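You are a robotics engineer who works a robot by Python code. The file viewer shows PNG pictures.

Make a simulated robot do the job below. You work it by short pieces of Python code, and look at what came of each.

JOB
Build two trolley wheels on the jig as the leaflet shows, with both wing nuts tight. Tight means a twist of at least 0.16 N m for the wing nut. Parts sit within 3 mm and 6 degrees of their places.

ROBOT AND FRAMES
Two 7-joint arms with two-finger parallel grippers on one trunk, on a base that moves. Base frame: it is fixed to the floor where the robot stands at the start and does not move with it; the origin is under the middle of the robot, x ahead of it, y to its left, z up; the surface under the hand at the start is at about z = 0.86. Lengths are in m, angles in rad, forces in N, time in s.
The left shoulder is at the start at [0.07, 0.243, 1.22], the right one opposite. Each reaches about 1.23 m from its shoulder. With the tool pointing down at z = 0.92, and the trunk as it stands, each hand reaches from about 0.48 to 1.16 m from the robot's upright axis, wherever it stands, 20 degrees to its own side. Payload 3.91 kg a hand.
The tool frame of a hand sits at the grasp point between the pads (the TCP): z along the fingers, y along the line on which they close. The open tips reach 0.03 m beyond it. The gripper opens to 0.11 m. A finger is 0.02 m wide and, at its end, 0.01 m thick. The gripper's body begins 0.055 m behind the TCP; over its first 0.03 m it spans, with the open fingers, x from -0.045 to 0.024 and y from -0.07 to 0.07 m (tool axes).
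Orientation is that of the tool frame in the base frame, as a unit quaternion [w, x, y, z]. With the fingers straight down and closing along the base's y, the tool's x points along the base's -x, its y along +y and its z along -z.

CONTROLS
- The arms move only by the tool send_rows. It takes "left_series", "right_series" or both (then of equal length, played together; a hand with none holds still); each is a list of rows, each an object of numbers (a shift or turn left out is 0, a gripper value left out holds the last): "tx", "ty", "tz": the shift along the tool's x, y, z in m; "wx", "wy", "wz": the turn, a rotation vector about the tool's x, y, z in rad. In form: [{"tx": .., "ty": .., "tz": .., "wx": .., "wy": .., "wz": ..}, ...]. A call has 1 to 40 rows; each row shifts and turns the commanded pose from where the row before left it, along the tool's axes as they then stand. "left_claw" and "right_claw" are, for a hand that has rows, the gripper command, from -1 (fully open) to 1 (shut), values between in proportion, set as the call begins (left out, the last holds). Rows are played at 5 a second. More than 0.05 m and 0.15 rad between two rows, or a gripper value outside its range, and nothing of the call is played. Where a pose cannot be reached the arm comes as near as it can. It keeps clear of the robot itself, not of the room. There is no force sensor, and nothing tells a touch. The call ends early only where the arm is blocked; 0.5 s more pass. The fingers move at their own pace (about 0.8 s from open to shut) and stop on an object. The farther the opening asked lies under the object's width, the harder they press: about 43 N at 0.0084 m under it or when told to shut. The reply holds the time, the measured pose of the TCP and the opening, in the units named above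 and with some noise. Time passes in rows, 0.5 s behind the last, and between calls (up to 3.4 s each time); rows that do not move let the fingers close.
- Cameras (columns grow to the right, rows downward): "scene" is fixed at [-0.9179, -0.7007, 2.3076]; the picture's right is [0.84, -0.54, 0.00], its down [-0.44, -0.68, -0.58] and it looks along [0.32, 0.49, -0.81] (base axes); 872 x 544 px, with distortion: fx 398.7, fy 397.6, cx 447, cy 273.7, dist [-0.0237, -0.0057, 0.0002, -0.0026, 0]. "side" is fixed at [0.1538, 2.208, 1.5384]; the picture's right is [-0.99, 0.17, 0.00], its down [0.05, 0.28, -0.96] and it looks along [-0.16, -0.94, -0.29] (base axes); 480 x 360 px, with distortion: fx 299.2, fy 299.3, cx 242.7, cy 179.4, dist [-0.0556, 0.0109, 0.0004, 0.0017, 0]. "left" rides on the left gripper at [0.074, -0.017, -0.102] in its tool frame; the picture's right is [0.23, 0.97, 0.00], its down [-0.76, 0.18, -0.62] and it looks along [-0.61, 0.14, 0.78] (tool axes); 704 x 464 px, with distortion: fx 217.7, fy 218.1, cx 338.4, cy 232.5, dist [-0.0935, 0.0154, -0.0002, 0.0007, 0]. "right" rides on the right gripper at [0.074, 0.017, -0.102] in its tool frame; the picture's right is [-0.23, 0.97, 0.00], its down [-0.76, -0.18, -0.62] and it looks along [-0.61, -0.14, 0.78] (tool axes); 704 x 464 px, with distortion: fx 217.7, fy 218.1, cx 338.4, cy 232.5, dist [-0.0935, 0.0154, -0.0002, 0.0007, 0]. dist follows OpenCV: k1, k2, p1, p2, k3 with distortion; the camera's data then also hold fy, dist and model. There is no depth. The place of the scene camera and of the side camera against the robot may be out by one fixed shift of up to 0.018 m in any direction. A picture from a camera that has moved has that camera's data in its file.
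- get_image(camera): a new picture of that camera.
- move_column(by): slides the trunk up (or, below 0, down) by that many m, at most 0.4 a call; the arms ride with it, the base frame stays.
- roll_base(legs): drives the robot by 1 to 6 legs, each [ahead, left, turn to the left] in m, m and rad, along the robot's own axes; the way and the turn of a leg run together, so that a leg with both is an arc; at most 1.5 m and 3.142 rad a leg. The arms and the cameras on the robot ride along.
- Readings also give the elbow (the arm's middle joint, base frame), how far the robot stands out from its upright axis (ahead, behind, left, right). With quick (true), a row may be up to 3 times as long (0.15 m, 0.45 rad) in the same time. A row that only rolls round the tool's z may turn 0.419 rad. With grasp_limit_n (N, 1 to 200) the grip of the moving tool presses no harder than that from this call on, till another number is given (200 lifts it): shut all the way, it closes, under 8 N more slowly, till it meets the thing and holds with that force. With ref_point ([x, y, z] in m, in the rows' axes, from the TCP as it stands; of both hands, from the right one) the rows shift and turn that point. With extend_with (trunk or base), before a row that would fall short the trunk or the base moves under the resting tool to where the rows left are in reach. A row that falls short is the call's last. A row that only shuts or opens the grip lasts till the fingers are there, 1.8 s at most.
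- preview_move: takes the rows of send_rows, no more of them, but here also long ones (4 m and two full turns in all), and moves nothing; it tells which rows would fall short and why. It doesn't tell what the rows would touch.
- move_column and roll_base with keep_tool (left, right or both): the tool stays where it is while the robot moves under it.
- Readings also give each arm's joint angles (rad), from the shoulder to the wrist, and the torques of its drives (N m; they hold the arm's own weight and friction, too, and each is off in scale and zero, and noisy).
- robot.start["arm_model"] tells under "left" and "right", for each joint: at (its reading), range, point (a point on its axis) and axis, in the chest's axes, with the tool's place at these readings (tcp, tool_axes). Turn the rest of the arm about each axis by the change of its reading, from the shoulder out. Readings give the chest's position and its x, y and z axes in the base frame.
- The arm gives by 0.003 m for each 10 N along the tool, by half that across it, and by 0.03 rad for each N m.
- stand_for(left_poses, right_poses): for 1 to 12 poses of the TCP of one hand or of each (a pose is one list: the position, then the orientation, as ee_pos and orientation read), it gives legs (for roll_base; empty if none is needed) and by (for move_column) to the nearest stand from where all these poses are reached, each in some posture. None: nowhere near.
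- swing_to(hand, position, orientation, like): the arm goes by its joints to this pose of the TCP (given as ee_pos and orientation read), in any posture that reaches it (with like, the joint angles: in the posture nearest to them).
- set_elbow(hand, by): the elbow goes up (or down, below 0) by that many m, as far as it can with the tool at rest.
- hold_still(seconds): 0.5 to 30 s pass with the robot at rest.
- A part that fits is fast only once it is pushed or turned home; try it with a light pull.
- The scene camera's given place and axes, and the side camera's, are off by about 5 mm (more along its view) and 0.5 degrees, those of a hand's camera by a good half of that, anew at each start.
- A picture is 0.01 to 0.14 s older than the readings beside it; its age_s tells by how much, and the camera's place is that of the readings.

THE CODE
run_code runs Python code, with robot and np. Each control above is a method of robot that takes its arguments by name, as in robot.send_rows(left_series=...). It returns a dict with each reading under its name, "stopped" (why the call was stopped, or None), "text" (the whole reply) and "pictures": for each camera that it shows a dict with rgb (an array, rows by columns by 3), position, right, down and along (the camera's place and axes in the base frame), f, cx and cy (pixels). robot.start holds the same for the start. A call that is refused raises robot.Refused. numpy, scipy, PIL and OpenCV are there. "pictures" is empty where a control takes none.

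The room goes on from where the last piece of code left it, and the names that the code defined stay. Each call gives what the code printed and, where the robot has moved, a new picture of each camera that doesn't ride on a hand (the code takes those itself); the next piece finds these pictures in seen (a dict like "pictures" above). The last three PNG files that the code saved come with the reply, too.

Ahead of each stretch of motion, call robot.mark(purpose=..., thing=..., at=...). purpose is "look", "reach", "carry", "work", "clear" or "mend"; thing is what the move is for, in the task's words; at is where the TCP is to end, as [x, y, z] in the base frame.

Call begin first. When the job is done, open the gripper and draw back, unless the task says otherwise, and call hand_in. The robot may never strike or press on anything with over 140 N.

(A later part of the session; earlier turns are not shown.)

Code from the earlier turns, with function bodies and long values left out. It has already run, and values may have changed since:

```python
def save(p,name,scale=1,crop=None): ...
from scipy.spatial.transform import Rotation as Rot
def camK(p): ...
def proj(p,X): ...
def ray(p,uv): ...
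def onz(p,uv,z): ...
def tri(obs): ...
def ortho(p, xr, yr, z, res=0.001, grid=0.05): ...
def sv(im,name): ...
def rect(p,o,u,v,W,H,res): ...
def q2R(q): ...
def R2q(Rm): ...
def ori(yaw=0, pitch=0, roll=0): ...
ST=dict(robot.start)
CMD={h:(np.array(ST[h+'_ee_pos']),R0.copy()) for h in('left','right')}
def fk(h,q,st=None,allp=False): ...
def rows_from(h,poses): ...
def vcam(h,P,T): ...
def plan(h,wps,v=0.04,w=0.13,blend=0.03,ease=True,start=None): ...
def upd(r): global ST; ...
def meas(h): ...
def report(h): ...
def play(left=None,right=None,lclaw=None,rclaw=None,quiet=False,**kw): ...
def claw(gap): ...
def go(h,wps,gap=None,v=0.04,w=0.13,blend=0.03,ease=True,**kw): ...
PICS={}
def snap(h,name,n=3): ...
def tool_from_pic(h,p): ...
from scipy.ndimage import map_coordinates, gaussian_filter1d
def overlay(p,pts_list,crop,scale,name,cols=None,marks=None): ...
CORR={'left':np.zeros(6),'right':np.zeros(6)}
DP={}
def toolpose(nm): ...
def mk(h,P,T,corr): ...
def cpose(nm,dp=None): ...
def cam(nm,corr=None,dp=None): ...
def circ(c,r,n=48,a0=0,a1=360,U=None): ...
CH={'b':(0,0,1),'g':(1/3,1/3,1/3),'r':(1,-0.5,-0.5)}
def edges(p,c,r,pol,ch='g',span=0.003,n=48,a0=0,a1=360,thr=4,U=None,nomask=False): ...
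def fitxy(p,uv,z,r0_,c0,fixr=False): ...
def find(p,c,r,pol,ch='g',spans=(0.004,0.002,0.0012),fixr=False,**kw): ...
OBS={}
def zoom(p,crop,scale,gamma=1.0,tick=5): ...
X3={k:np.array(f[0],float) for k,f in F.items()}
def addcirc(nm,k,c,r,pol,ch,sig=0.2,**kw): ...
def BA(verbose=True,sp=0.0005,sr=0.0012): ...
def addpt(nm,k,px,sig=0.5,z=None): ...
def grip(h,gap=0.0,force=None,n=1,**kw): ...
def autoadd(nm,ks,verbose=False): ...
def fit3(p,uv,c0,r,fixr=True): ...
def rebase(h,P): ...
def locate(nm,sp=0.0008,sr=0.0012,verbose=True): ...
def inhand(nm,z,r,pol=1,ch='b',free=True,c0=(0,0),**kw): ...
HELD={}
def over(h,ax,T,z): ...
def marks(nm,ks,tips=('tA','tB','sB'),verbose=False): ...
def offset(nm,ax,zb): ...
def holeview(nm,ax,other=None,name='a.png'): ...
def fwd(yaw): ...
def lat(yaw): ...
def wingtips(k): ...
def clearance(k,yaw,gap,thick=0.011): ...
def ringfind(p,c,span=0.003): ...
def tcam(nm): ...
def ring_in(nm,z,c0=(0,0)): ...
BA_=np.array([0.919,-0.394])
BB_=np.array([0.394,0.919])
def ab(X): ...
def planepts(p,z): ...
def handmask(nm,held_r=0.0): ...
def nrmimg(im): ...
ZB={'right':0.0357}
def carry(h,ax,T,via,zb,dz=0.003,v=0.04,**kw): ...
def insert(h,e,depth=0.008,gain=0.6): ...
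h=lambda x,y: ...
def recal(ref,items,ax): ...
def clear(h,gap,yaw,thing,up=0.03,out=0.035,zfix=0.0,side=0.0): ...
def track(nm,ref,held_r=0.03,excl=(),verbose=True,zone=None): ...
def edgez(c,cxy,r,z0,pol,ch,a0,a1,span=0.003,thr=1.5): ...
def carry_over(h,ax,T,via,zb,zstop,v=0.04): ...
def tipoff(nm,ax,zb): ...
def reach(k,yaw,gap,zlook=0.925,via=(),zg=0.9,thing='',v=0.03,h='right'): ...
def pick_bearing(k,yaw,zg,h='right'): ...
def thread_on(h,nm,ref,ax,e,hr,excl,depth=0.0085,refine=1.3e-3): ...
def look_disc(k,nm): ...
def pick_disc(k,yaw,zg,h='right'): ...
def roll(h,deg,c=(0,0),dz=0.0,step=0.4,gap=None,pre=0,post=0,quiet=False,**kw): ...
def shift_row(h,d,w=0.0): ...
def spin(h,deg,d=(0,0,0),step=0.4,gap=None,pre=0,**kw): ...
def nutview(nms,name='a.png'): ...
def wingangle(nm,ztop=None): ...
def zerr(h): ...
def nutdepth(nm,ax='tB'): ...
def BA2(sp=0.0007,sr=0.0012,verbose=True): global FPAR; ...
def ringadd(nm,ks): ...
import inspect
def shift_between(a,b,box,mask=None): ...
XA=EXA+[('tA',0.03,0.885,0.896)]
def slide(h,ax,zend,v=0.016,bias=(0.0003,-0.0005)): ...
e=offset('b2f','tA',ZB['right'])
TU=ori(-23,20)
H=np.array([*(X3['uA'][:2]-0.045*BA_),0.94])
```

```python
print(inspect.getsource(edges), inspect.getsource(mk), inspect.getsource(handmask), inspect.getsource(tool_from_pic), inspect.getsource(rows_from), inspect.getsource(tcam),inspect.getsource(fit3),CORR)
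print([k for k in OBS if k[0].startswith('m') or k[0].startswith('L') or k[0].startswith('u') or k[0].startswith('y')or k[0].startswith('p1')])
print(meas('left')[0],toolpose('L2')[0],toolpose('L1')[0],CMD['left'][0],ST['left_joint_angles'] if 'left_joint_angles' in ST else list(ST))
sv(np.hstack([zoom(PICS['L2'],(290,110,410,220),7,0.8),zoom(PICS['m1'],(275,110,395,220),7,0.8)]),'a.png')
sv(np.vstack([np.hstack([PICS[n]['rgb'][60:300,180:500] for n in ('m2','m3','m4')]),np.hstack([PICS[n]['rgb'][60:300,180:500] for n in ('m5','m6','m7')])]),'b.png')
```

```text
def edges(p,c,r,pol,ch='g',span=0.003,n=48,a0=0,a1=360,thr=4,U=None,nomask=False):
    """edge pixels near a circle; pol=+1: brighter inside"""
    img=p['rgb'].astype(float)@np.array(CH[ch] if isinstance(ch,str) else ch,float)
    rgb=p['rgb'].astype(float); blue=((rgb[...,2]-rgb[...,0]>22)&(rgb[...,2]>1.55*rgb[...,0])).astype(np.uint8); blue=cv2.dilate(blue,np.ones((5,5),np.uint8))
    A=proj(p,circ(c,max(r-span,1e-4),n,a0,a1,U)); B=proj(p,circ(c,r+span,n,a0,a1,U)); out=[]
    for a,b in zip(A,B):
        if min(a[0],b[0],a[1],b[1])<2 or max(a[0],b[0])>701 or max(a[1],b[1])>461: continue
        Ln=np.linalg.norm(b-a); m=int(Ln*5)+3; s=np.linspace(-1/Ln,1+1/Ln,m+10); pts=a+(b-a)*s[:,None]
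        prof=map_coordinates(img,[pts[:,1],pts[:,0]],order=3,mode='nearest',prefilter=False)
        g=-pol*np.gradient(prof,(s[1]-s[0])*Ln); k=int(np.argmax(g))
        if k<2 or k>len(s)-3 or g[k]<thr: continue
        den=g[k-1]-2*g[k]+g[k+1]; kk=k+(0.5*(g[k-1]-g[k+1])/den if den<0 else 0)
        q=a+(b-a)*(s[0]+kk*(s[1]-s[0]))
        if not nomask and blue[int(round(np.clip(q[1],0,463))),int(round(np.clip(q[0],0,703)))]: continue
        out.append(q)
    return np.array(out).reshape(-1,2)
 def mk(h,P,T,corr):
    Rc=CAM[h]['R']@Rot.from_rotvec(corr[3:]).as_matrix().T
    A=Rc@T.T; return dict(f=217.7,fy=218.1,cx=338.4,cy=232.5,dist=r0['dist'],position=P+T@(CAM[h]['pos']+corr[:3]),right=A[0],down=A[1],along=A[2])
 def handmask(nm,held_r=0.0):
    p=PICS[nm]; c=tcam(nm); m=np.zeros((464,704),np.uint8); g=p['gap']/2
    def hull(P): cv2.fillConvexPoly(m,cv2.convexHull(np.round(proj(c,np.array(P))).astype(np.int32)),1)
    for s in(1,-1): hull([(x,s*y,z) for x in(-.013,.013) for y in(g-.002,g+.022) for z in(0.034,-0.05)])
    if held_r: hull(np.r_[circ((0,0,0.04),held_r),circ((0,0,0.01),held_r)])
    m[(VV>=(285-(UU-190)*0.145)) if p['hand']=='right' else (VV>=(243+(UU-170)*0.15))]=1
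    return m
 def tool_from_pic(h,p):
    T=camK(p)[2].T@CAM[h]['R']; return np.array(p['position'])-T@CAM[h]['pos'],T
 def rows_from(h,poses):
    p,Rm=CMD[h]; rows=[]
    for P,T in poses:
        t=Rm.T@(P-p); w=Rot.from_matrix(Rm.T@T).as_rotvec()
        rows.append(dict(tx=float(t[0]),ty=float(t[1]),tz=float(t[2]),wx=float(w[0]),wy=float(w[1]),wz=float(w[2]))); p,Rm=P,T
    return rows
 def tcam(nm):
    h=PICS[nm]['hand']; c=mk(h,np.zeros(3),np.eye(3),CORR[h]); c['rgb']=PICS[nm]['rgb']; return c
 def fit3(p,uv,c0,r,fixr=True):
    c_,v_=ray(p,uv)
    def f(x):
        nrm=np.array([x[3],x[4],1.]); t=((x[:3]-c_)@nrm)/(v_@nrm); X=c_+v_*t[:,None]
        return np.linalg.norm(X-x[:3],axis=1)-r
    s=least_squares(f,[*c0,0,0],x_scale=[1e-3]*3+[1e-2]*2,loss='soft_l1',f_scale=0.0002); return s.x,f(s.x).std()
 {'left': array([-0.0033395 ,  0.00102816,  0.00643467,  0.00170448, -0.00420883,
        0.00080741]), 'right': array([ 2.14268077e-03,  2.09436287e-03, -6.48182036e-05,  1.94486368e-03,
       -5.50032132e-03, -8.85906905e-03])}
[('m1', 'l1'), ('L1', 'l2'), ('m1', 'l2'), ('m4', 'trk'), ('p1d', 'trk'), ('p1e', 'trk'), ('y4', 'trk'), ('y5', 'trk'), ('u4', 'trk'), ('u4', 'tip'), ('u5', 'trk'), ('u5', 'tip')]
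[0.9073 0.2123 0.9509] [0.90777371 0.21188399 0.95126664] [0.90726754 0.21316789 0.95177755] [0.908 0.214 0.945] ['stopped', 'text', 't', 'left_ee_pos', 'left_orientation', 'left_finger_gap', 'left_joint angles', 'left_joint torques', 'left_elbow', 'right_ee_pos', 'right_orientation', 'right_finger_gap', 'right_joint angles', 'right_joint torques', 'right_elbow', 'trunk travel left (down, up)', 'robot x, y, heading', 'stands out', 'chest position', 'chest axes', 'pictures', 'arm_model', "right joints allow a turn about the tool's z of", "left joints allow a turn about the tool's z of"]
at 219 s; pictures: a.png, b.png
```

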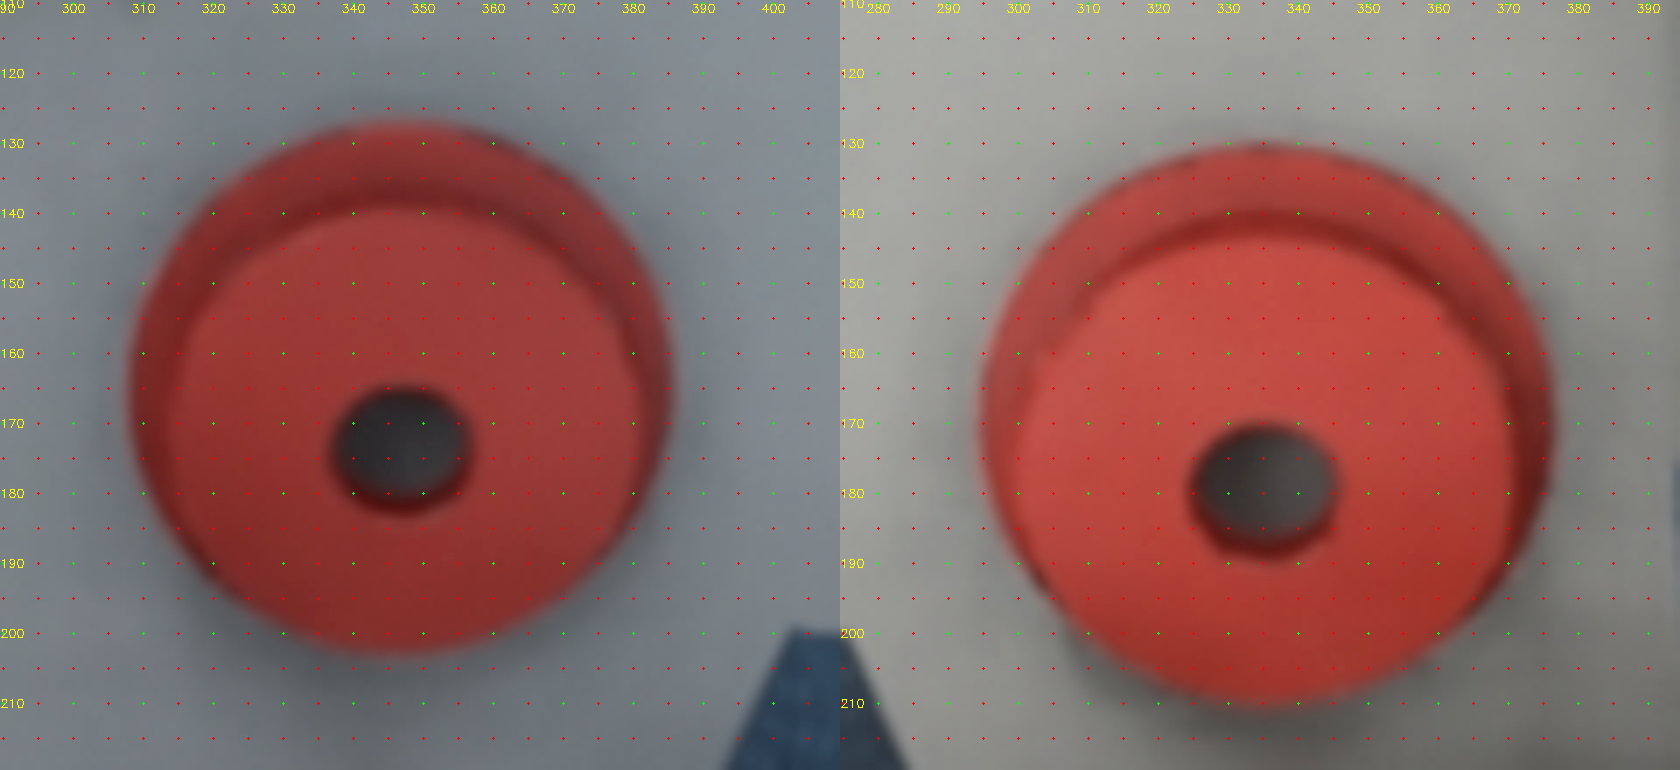

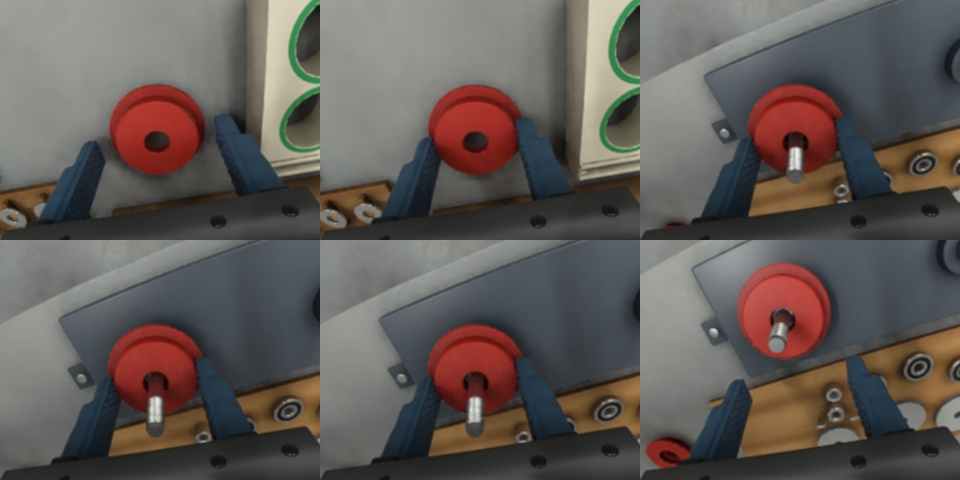

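```python
print(CH)
def hubfit(c,X,verbose=True):
    oh=find(c,X,0.0085,-1,'r',spans=(0.003,0.002,0.0012),n=36)
    od=find(c,oh['c'],0.029,1,'r',spans=(0.002,0.0015,0.0012),n=72,thr=3)
    if verbose: print('hole',np.round(oh['c']*1e3,2),round(oh['r']*1e3,2),round(oh['rms']*1e3,2),oh['n'],'| drum',np.round(od['c']*1e3,2),round(od['r']*1e3,2),round(od['rms']*1e3,2),od['n'])
    return oh,od
ims=[]
for nm,k in(('m1','l1'),('m2','l1'),('m3','l1'),('L1','l2'),('L2','l2')):
    c=cam(nm); print(nm,np.round(toolpose(nm)[0],4),PICS[nm]['gap']); oh,od=hubfit(c,X3[k]); ims.append(overlay(c,[oh['uv'],od['uv']],(280,110,400,240),3,None))
sv(np.hstack(ims),'a.png')
print(ST['left_joint angles'],ST['left_elbow'],ST['right_elbow'],ST['chest position'])
```

```text
{'b': (0, 0, 1), 'g': (0.3333333333333333, 0.3333333333333333, 0.3333333333333333), 'r': (1, -0.5, -0.5)}
m1 [ 0.7046 -0.0141  0.9324] 0.082
hole [702.12 -12.86 874.24] 8.4 0.08 27 | drum [701.83 -12.79 874.24] 28.46 0.14 55
m2 [ 0.7029 -0.014   0.9001] 0.082
hole [701.91 -12.59 874.24] 8.54 0.11 31 | drum [701.48 -12.39 874.24] 28.32 0.16 60
m3 [ 0.7026 -0.014   0.9   ] 0.0563
hole [701.02 -13.55 874.24] 8.45 0.09 27 | drum [700.78 -13.06 874.24] 28.29 0.17 66
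L1 [0.9073 0.2132 0.9518] 0.0819
hole [912.14 217.48 874.21] 8.23 0.11 26 | drum [912.04 217.45 874.21] 28.5 0.14 49
L2 [0.9078 0.2119 0.9513] 0.0819
hole [912.04 218.19 874.21] 8.05 0.12 28 | drum [912.13 218.33 874.21] 28.42 0.14 49
[1.576, 0.651, -1.709, 1.447, -1.557, 1.429, -2.751] [0.5209, 0.5416, 1.2152] [0.3178, -0.7154, 1.1283] [0.0116, -0.0021, 1.2182]
at 219 s; pictures: a.png
```

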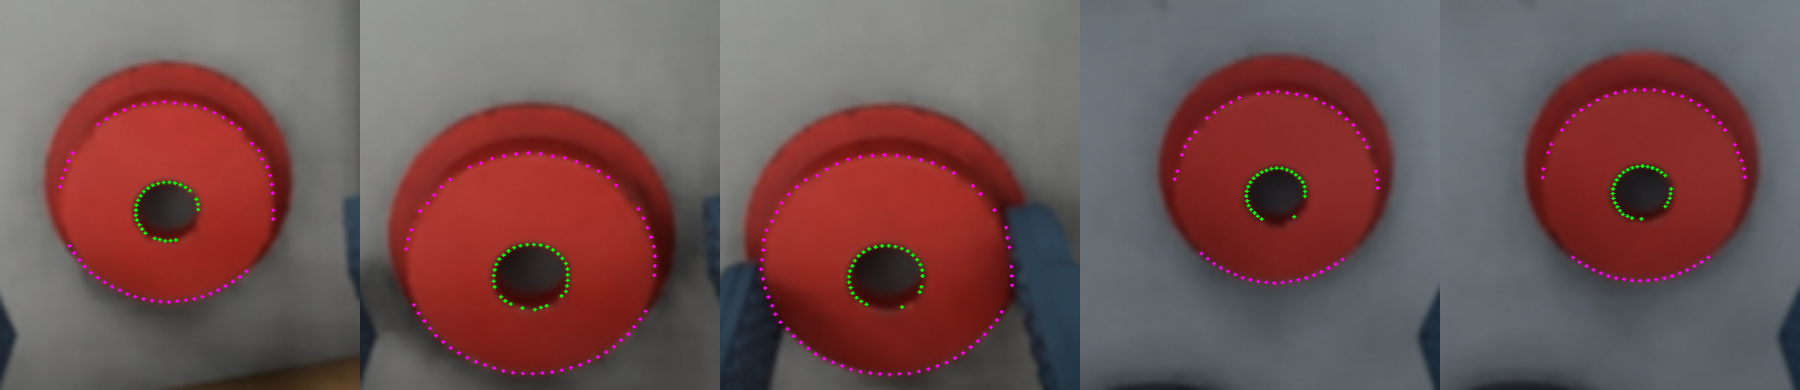

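```python
X3['l2']=np.array([0.9121,0.2179,0.8742]); rebase('left',(0.9075,0.2123,0.9512)); TL=ori(-23)
robot.mark(purpose='reach',thing='lower hub half of the second wheel',at=[0.912,0.218,0.9])
go('left',[((*X3['l2'][:2],0.921),TL)],v=0.014)
snap('left','L3'); c=cam('L3'); print(toolpose('L3')[0]); oh,od=hubfit(c,X3['l2']); overlay(c,[oh['uv'],od['uv']],(104,0,604,300),2,'a.png');
```

```text
left t 221.1 pos [0.9114 0.2205 0.918 ] err mm [-0.7  2.6 -3. ] rot mrad [-2.4 -1.6 -1.2] gap 0.0819 
   q [1.541, 0.651, -1.716, 1.424, -1.576, 1.396, -2.768] tau [53.18, 0.53, 18.21, 1.04, 0.48, 0.03, 0.85] stop None
[0.91133451 0.22063665 0.91870725]
hole [912.53 217.73 874.2 ] 8.51 0.13 29 | drum [912.08 217.93 874.2 ] 28.42 0.11 48
at 221 s; pictures: scene, side, a.png
```

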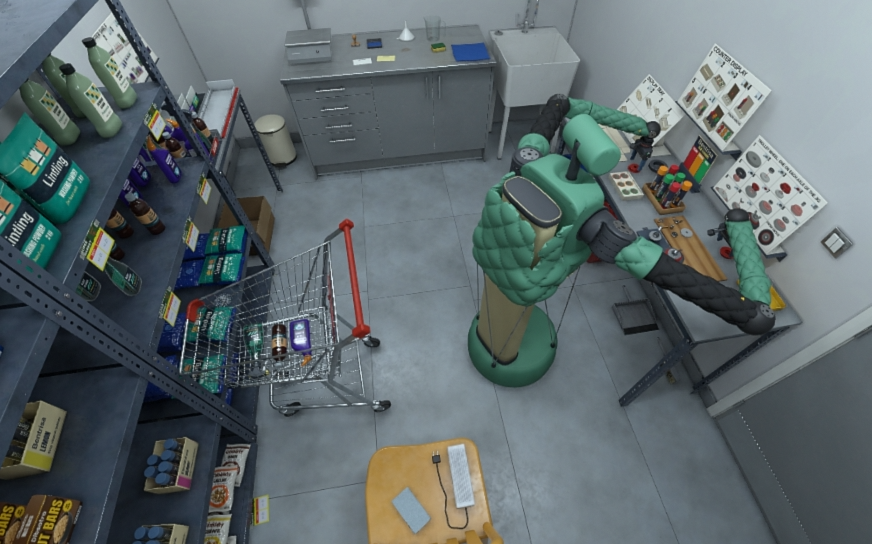

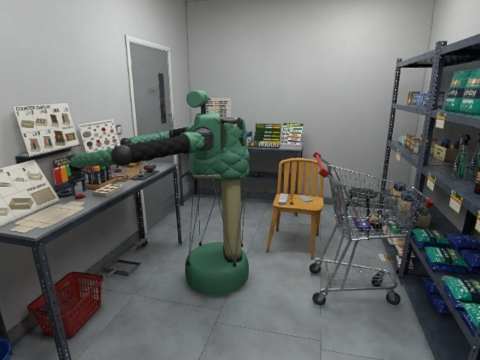

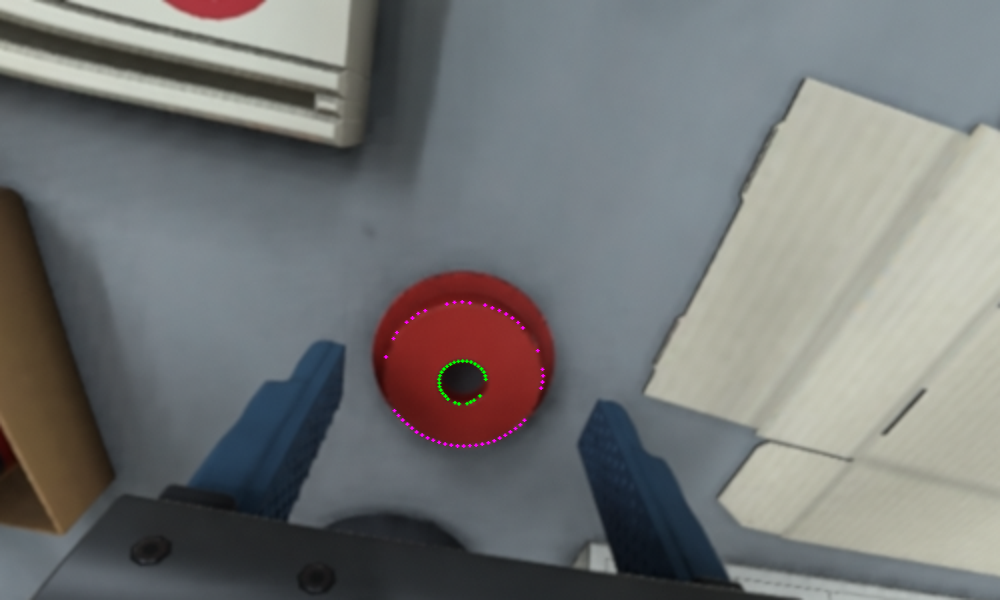

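```python
rebase('left',(0.9114,0.2205,0.9180))
go('left',[((0.9121,0.2182,0.9003),TL)],v=0.008)
snap('left','L4'); c=cam('L4'); P=toolpose('L4')[0]; print(P); oh,od=hubfit(c,X3['l2'])
oh,od=hubfit(tcam('L4'),[0,0,P[2]-0.8742])
assert abs(od['c'][0])<0.003 and abs(od['c'][1])<0.003 and 0.8985<P[2]<0.9022
grip('left',0,25)
snap('left','L5'); z=(P[2]+toolpose('L5')[0][2])/2-0.8742; oh,od=hubfit(tcam('L5'),[0,0,z]); print(fit3(tcam('L5'),od['uv'],od['c'],0.02835))
oh_,od_=hubfit(tcam('m3'),[0,0,0.0258]); print(fit3(tcam('m3'),od_['uv'],od_['c'],0.02835))
overlay(tcam('L5'),[oh['uv'],od['uv']],(104,0,604,300),2,'a.png');
```

```text
left t 222.2 pos [0.9114 0.2182 0.9001] err mm [-0.7  0.  -0.2] rot mrad [-2.4 -1.6 -1.2] gap 0.0819 
   q [1.522, 0.642, -1.721, 1.414, -1.588, 1.379, -2.768] tau [53.8, 2.07, 18.24, 1.53, 0.34, -0.1, 0.94] stop None
[0.91223488 0.2177598  0.90103473]
hole [913.12 218.25 874.2 ] 8.5 0.08 31 | drum [912.79 218.26 874.2 ] 28.58 0.14 61
hole [-0.5   0.8  26.83] 8.47 0.07 28 | drum [-0.23  0.66 26.83] 28.51 0.17 67
left t 223.9 pos [0.9116 0.2184 0.9   ] err mm [-0.5  0.2 -0.3] rot mrad [-0.8 -3.9 -1.2] gap 0.056 
   q [1.522, 0.642, -1.721, 1.414, -1.59, 1.377, -2.768] tau [53.77, 1.02, 17.77, 1.49, 0.36, -0.04, 0.9] stop None
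hole [-1.36  0.2  26.77] 8.65 0.11 27 | drum [-0.86 -0.08 26.77] 28.55 0.12 60
(array([-0.00045803, -0.00017236,  0.02615145, -0.00529901,  0.00215535]), np.float64(0.00011225259132802791))
hole [ 1.44 -0.24 25.8 ] 8.47 0.11 31 | drum [ 1.84  0.13 25.8 ] 28.38 0.18 67
(array([ 1.77618811e-03, -1.04827700e-05,  2.60378563e-02, -1.09555914e-02,
        1.53573425e-02]), np.float64(0.00016439242059478702))
at 224 s; pictures: scene, side, a.png
```

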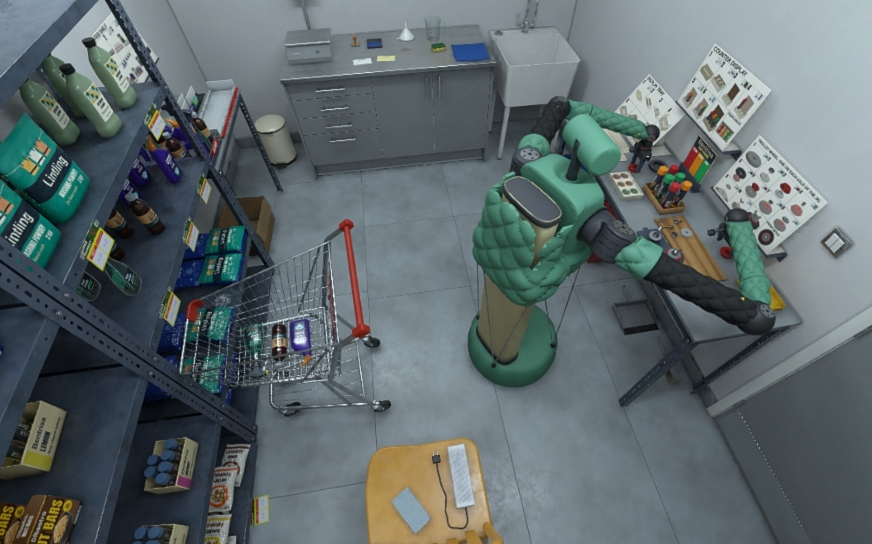

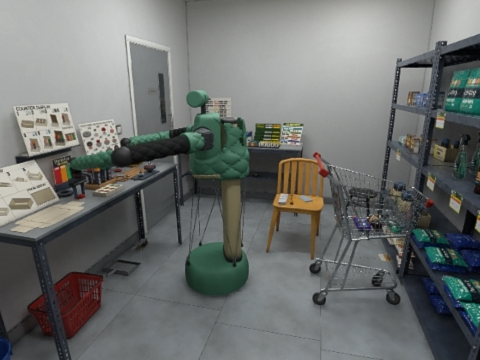

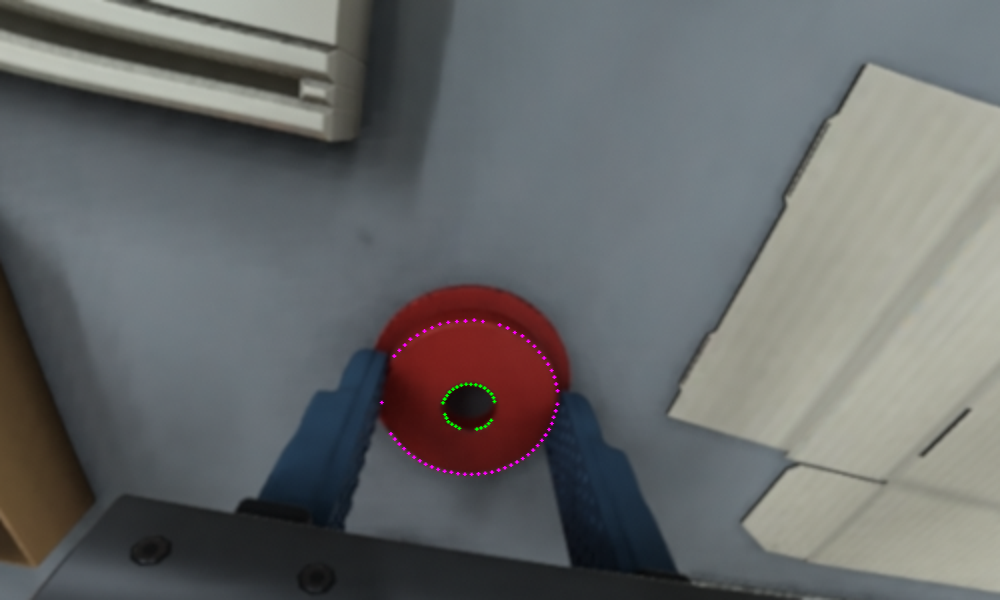

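```python
HELD['left']=np.array([-0.0006,-0.0001,0.0263]); ZB['left']=0.0423
def bench(a,b,z): return np.r_[a*BA_+b*BB_,z]
TA=ori(-30); P=CMD['left'][0]
via=[(P+[0,0,0.045],TL),(bench(0.66,0.44,0.995),ori(-23)),(bench(0.615,0.19,1.04),ori(-28))]
robot.mark(purpose='carry',thing='lower hub half of the second wheel',at=[0.578,-0.194,0.938])
carry('left','tA',TA,via,ZB['left'],v=0.045)
snap('left','L6'); c=cam('L6'); print(toolpose('L6')[0]); oh,od=hubfit(tcam('L6'),HELD['left']); 
track('L6','hA',0.038,excl=XA); e=offset('L6','tA',ZB['left']); holeview('L6','tA')
```

```text
left t 227.8 pos [ 0.5768 -0.1922  1.0079] err mm [-0.8  1.2  1. ] rot mrad [ 1.9 -0.5  6. ] gap 0.056 
   q [1.634, 0.188, -1.665, 1.922, -1.55, 1.473, -1.93] tau [47.43, 1.34, 18.35, 0.91, 0.4, -0.03, 0.86] stop None
[ 0.57689244 -0.19253065  1.00831247]
hole [-1.28  0.05 26.3 ] 8.79 0.14 30 | drum [-0.49 -0.35 26.3 ] 28.59 0.2 51
L6 tracked 9 inl 7 med px 0.32 dp [ 0.4  0.2 -1.2  0.1 -0.1  1.3] -> [ 0.5773 -0.1923  1.0071]
part bottom minus axle tip, mm [-0.24  1.33  3.21]
at 228 s; pictures: scene, side, a.png
```

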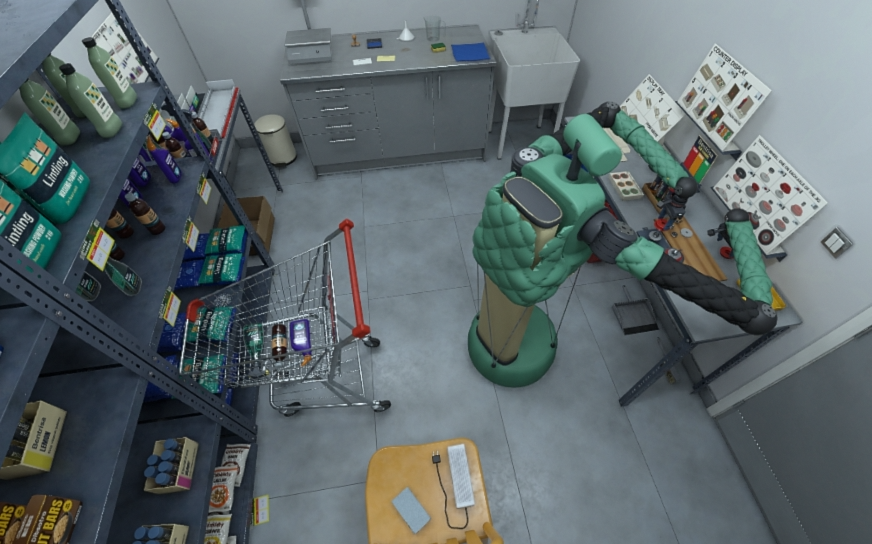

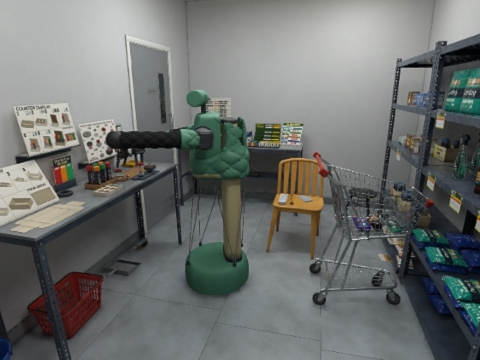

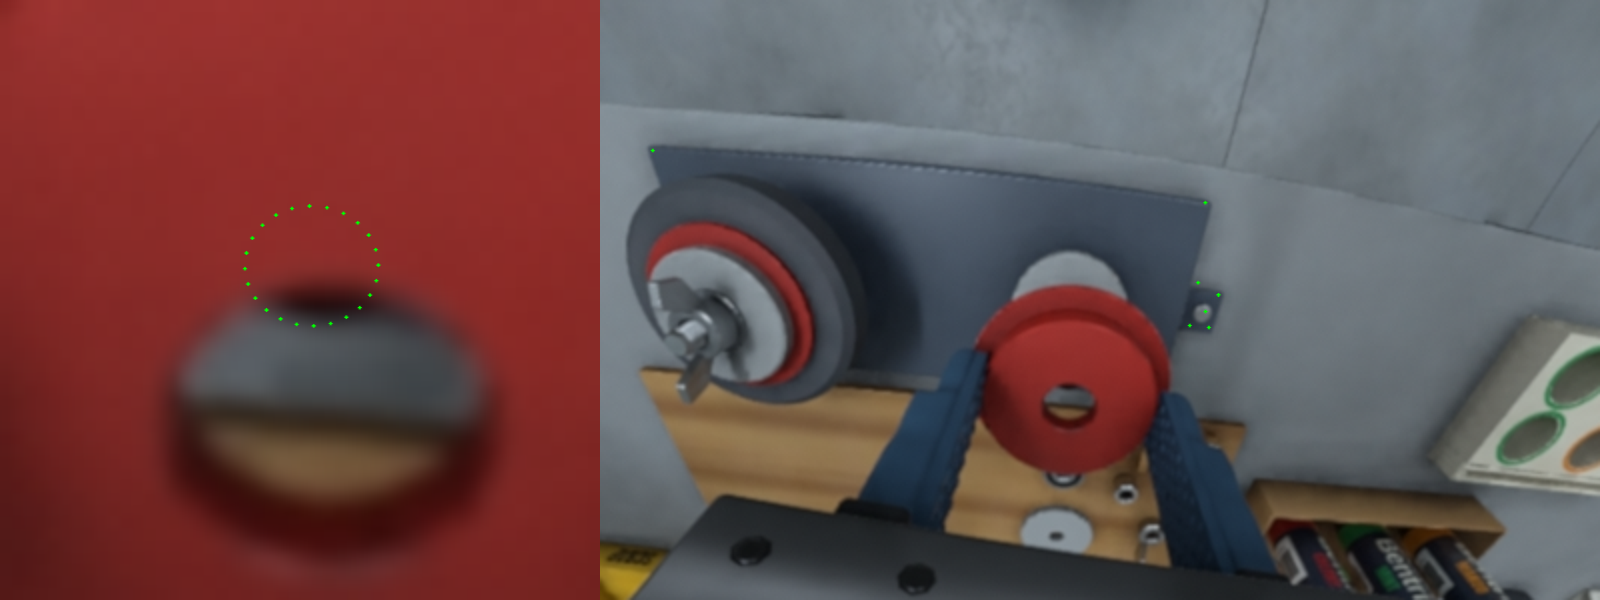

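```python
P=CMD['left'][0]+[0.0002,-0.0008,0]
go('left',[((P[0],P[1],0.9075+ZB['left']),TA)],v=0.013)
snap('left','L7'); print(toolpose('L7')[0]); oh,od=hubfit(tcam('L7'),HELD['left'])
track('L7','hA',0.038,excl=XA); e=offset('L7','tA',ZB['left']); e2=tipoff('L7','tA',ZB['left']); holeview('L7','tA')
```

```text
left t 229.2 pos [ 0.5769 -0.1963  0.9506] err mm [-0.9 -2.1  0.8] rot mrad [ 1.9 -0.5  6. ] gap 0.056 
   q [1.576, 0.178, -1.719, 1.909, -1.625, 1.431, -1.925] tau [48.06, 0.67, 18.59, 2.67, 0.32, -0.03, 0.9] stop None
[ 0.57644015 -0.19535791  0.95082321]
hole [-1.22  0.18 26.3 ] 8.77 0.14 24 | drum [-0.48 -0.24 26.3 ] 28.56 0.14 47
L7 tracked 5 inl 2 med px 0.96 dp [-0.1  2.1 -0.1  0.7 -0.2  0.4] -> [ 0.5764 -0.1932  0.9507]
part bottom minus axle tip, mm [ -1.09   0.35 -53.19]
by the tip: offset mm [ -3.06  -1.19 -53.19] n 32 rms 0.2
at 229 s; pictures: scene, side, a.png
```

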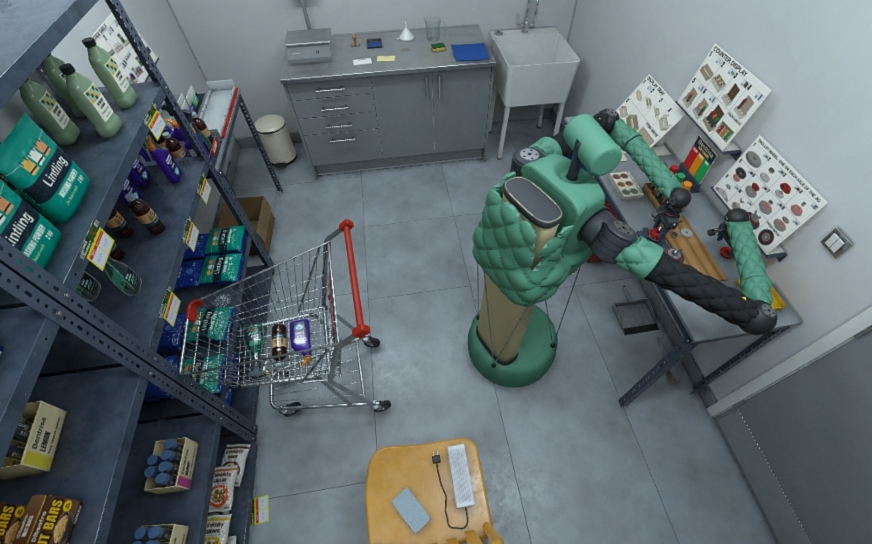

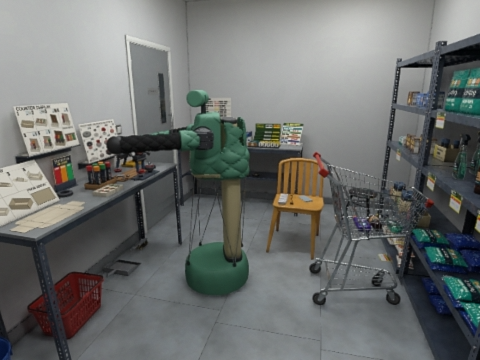

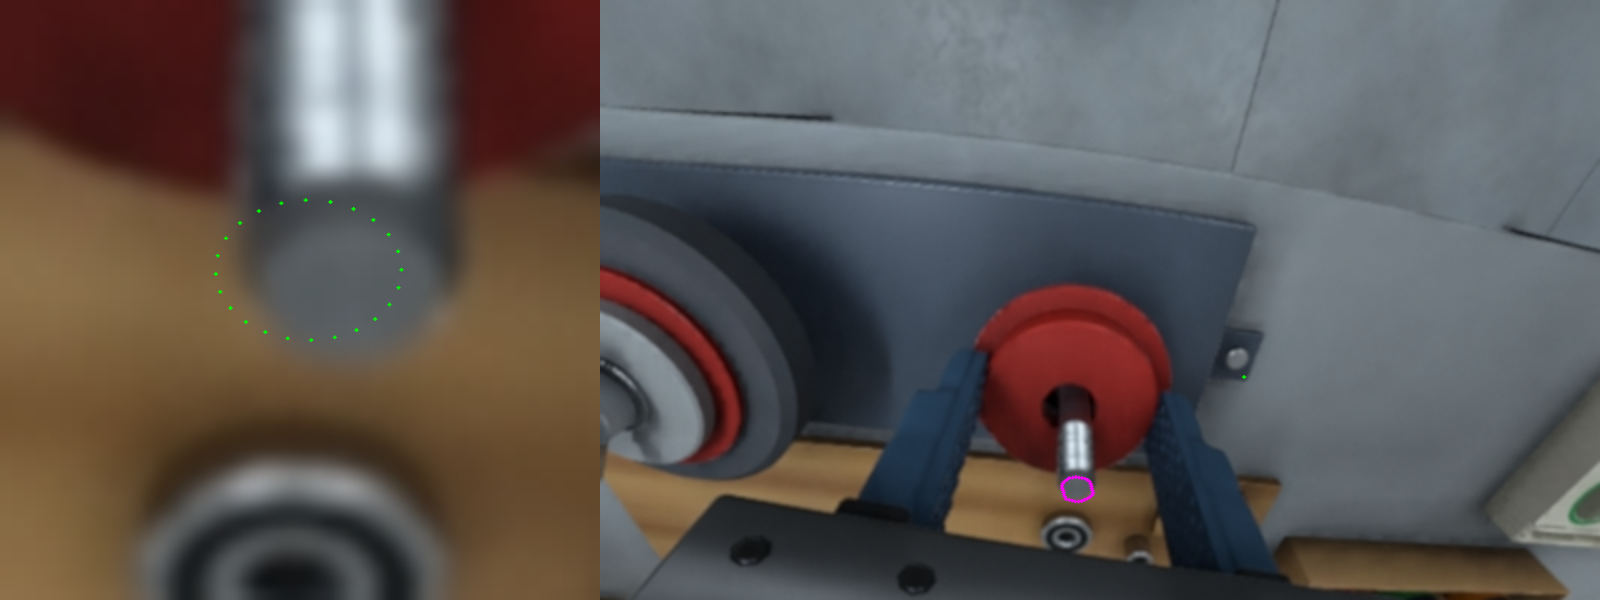

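```python
for ref in('L6','b2f','hD'):
    track('L7',ref,0.038,excl=XA); offset('L7','tA',ZB['left']); tipoff('L7','tA',ZB['left'])
c=cam('L7',dp=np.zeros(6)); o=ringfind(c,X3['b1']); print('b1 seen-known',np.round((o['c']-X3['b1'])*1e3,2),o['r'],o['rms'],o['n'])
o=find(c,X3['tA']+[0.002,0,0],0.004,1,'b',spans=(0.002,0.0012,0.0008),n=32,nomask=True,thr=2,fixr=True); print('tip',np.round((o['c']-X3['tA'])*1e3,2),o['rms'])
c=cam('L6',dp=np.zeros(6)); o=find(c,X3['d1'],0.028,1,'b'); print('d1',np.round((o['c']-X3['d1'])*1e3,2),o['r'],o['rms'],o['n'])
o=find(c,X3['tB'],0.004,1,'b',spans=(0.002,0.0012,0.0008),n=32,nomask=True,thr=2,fixr=True); print('tipB',np.round((o['c']-X3['tB'])*1e3,2),o['rms'])
for nm in('m4','m5'):
    c=cam(nm); o=find(c,X3['tB'],0.004,1,'b',spans=(0.002,0.0012,0.0008),n=32,nomask=True,thr=2,fixr=True); print(nm,cpose(nm)[0],'tip',np.round((o['c']-X3['tB'])*1e3,2),o['rms'])
c=cam('L7',dp=np.zeros(6))
a=overlay(c,[proj(c,circ(X3['tA'],0.004,24)),proj(c,circ(X3['b1'],0.01217,24)),proj(c,circ([*X3['tA'][:2],0.9247],0.004,24))],(290,170,400,290),7,None)
c=cam('m4'); b=overlay(c,[proj(c,circ(X3['tB'],0.004,24)),proj(c,circ([*X3['tB'][:2],0.9247],0.004,24))],(280,170,390,290),7,None)
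sv(np.hstack([a,b]),'a.png')
```

```text
L7 tracked 13 inl 3 med px 1.23 dp [-1.8 -0.   4.   0.1  0.7  1.5] -> [ 0.5747 -0.1954  0.9548]
part bottom minus axle tip, mm [ -2.83  -1.79 -49.11]
by the tip: offset mm [ -0.56  -2.65 -49.11] n 16 rms 0.27
L7 tracked 7 inl 3 med px 0.67 dp [-0.1  1.4 -0.7  0.2 -0.   1.3] -> [ 0.5764 -0.194   0.9501]
part bottom minus axle tip, mm [ -1.11  -0.39 -53.77]
by the tip: offset mm [ -2.6   -1.36 -53.77] n 32 rms 0.19
L7 tracked 7 inl 3 med px 0.72 dp [ 0.   1.8 -0.3 -0.1  0.7  1.1] -> [ 0.5765 -0.1935  0.9505]
part bottom minus axle tip, mm [-1.030e+00  4.000e-02 -5.335e+01]
by the tip: offset mm [ -2.98  -1.28 -53.35] n 32 rms 0.2
b1 seen-known [ 2.18 -1.29  0.  ] 0.012096828323281074 0.0001448825457869026 35
tip [ 2.19 -0.58  0.  ] 0.00019717932867681343
d1 [0.63 0.1  0.  ] 0.02797443983249614 0.00018979530688350386 29
tipB [-0.19 -0.43  0.  ] 0.0001283093423744131
m4 [ 0.52222243 -0.32681665  0.94963453] tip [ 0.71 -0.32  0.  ] 0.00021971551174911503
m5 [ 0.52142208 -0.32713751  0.93829096] tip [-0.17  0.11  0.  ] 0.0003083566613863599
at 229 s; pictures: a.png
```

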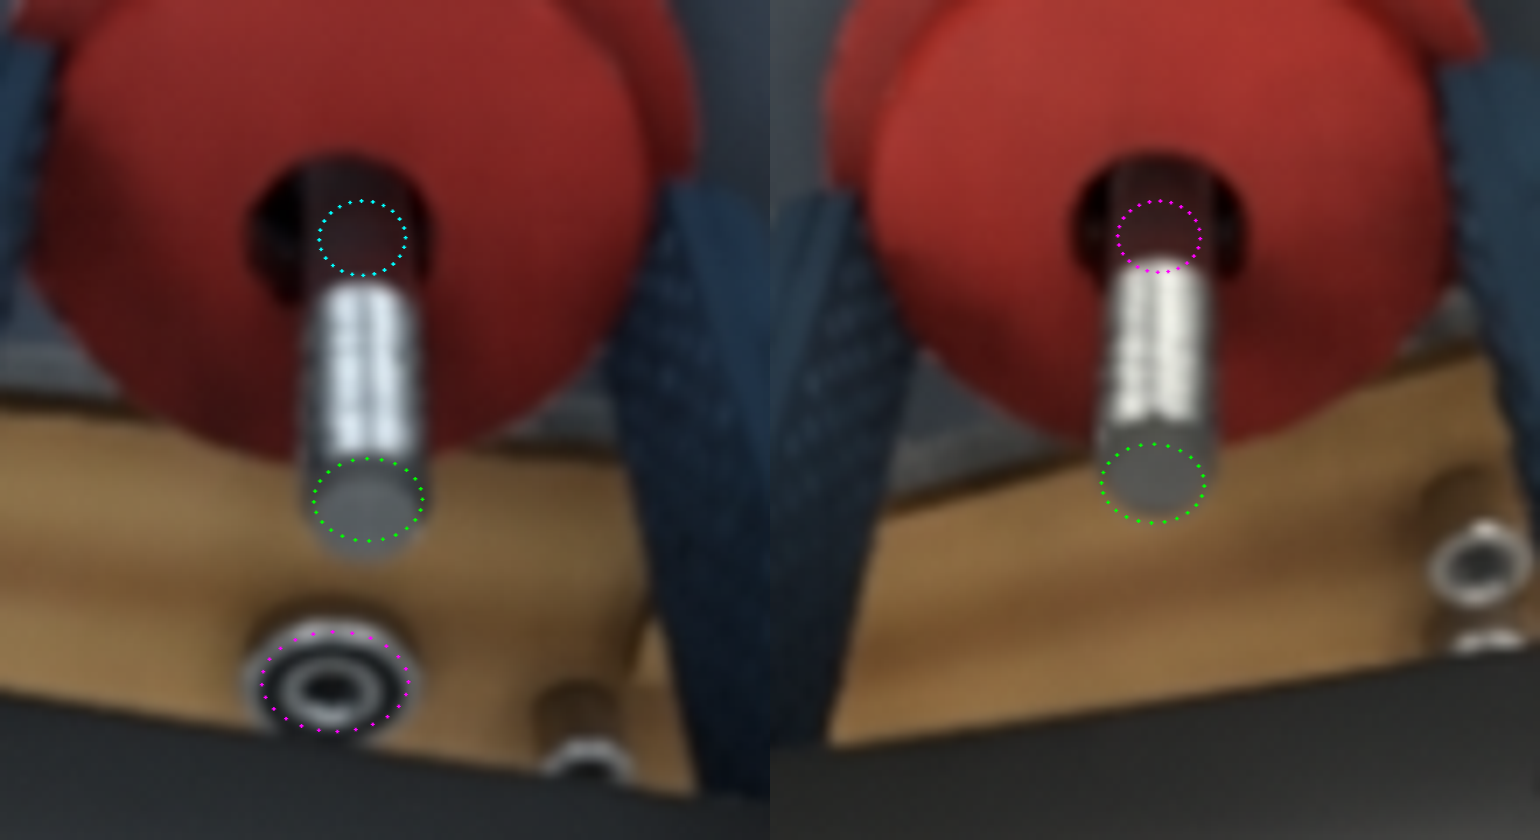

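```python
from scipy.optimize import least_squares
def blob(c,X,r=0.0042):
    o=find(c,X,r,1,'g',spans=(0.003,0.0018,0.0012),n=32,nomask=True,thr=3); return o
B0=np.ravel(onz(cam('hA'),np.array([404.,130.]),0.866)); obs=[]
for nm in('hA','hC','c2','b2f','b2a','hE'):
    c=cam(nm); o=blob(c,B0); obs.append((c,proj(c,o['c']))); print(nm,np.round(o['c']*1e3,1),round(o['r']*1e3,2),round(o['rms']*1e3,2),o['n'])
XB,res=tri(obs); print(XB,np.round(np.array(res)*1e3,2)); X3['boltA']=XB
for nm in('L6','L7'):
    c=cam(nm,dp=np.zeros(6)); o=blob(c,XB); print(nm,np.round((o['c']-XB)*1e3,2),round(o['r']*1e3,2),round(o['rms']*1e3,2),o['n']); OBS[nm,'bolt']=o['uv']
# plate's near edge
def edge_line(c,a0,bs,z=0.870,span=0.004):
    img=c['rgb'].astype(float).mean(2); out=[]
    for b in bs:
        s=np.linspace(-span,span,81); X=np.array([bench(a0+t,b,z) for t in s]); uv=proj(c,X); I=map_coordinates(img,[uv[:,1],uv[:,0]],order=3,prefilter=False)
        g=-np.gradient(I); out.append(a0+s[np.argmax(g)])
    return np.array(out)
a0=ab(np.ravel(onz(cam('hA'),np.array([300.,109.]),0.870)))[0]; print(a0)
for nm in('hA','hC','b2f','hE','c2','L6','L7'):
    c=cam(nm,dp=np.zeros(6) if nm[0]=='L' else None); print(nm,np.round(edge_line(c,a0,np.linspace(-0.04,0.10,8))*1e3,1))
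```

```text
hA [ 606.7 -124.9  866. ] 4.76 0.09 32
hC [ 606.7 -124.7  866. ] 4.75 0.07 29
c2 [ 606.9 -124.5  866. ] 4.56 0.08 27
b2f [ 607.3 -124.9  866. ] 4.7 0.12 31
b2a [ 607.6 -125.4  866. ] 4.24 0.09 29
hE [ 607.6 -125.   866. ] 4.76 0.08 28
[ 0.60730279 -0.12482494  0.86551285] [0.42 0.42 0.47 0.27 0.46 0.48]
L6 [0.25 0.8  0.  ] 4.82 0.1 31
L7 [ 1.11 -0.81  0.  ] 4.83 0.1 29
0.5528869800932024
hA [551.2 551.3 551.2 551.4 551.5 551.6 551.7 551.6]
hC [551.5 551.4 551.4 551.5 551.6 551.7 551.7 551.8]
b2f [551.6 551.7 551.8 551.8 551.8 551.9 551.9 551.9]
hE [551.6 551.6 551.7 551.7 551.9 551.9 551.9 552.1]
c2 [552.2 552.2 552.2 552.2 552.4 552.5 552.5 552.6]
L6 [551.  551.2 551.1 551.4 551.4 551.4 551.4 551.3]
L7 [552.3 552.5 552.5 552.6 552.7 552.8 552.9 552.9]
at 229 s; pictures: none, as the robot has not moved
```

```python
def feats(nm,dp=None,want=('tip','bolt','edge','b1','tipB')):
    c=cam(nm,dp=np.zeros(6) if dp is None else dp); F=[]
    def add(o,X,w):
        if o is not None and o['rms']<0.00028 and o['n']>14 and np.linalg.norm(o['c']-X)<0.004: F.append(('p',X,proj(c,o['c']),w))
    if 'tip' in want: add(find(c,X3['tA'],0.004,1,'b',spans=(0.0025,0.0015,0.001,0.0008),n=32,nomask=True,thr=2,fixr=True),X3['tA'],1)
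    if 'tipB' in want: add(find(c,X3['tB'],0.004,1,'b',spans=(0.0025,0.0015,0.001,0.0008),n=32,nomask=True,thr=2,fixr=True),X3['tB'],0.6)
    if 'bolt' in want: add(blob(c,X3['boltA']),X3['boltA'],1)
    if 'b1' in want: add(ringfind(c,X3['b1']),X3['b1'],0.8)
    if 'edge' in want:
        bs=np.linspace(-0.02,0.10,7); a=edge_line(c,0.5518,bs)
        for a_,b_ in zip(a,bs):
            if abs(a_-np.median(a))<0.0008: F.append(('e',0.5517+0.003*(b_-0.03),proj(c,bench(a_,b_,0.870)),0.45))
    return F
def fres(c,F):
    r=[]
    for k,X,uv,w in F:
        if k=='p': r+=list((proj(c,X)-uv)*w/0.3)
        else: r.append((ab(np.ravel(onz(c,uv,0.870)))[0]-X)*w/0.00025)
    return np.array(r)
FE={}
def fix(nm,want=('tip','bolt','edge','b1')):
    F=FE[nm]=feats(nm,want=want); P0,T0=toolpose(nm); h=PICS[nm]['hand']
    f=lambda x:np.r_[fres(mk(h,P0+x[:3],Rot.from_rotvec(x[3:]).as_matrix()@T0,CORR[h]),F),x[:3]/0.0008,x[3:]/0.0015]
    s=least_squares(f,np.zeros(6),x_scale=1e-3); DP[nm]=s.x
    print(nm,'fix',''.join(k for k,*_ in F),'res',np.round(s.fun[:-6],1),'dp',np.round(s.x*1e3,1),'->',np.round(cpose(nm)[0],4))
fix('L6',('bolt','edge','tipB')); fix('L7'); e=offset('L7','tA',ZB['left'])
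P=CMD['left'][0]; play(left=[(P-0.85*np.array([e[0],e[1],0]),TA)])
snap('left','L8'); fix('L8'); e=offset('L8','tA',ZB['left']); holeview('L8','tA')
```

```text
L6 fix ppeeeeeee res [ 0.2 -0.2 -0.3 -0.5 -0.  -0.3 -0.1 -0.  -0.1 -0.2 -0.5] dp [ 0.3 -0.5 -0.8 -0.3 -0.1  0.1] -> [ 0.5772 -0.1931  1.0075]
L7 fix pppeeeeeee res [-1.1 -1.   1.9  0.5  0.5 -0.4 -0.5 -0.4 -0.4 -0.3 -0.3 -0.2 -0.3] dp [-0.8  0.4 -1.3  1.8 -1.2  0.6] -> [ 0.5756 -0.1949  0.9496]
part bottom minus axle tip, mm [ -1.82  -1.29 -54.33]
left t 229.7 pos [ 0.5771 -0.1939  0.9496] err mm [-2.2 -0.8 -0.2] rot mrad [ 1.9 -0.5  6. ] gap 0.056 
   q [1.576, 0.18, -1.719, 1.906, -1.625, 1.431, -1.929] tau [47.57, 0.56, 18.04, 2.38, 0.42, 0.0, 0.86] stop None
L8 fix pppeeeeeee res [-0.7 -0.5  1.2  0.4  0.1 -0.4 -0.2  0.  -0.2  0.  -0.3 -0.4 -0.5] dp [-0.2 -0.1 -0.5  1.1 -0.7 -0. ] -> [ 0.578  -0.194   0.9492]
part bottom minus axle tip, mm [  0.54  -0.36 -54.71]
at 230 s; pictures: scene, side, a.png
```

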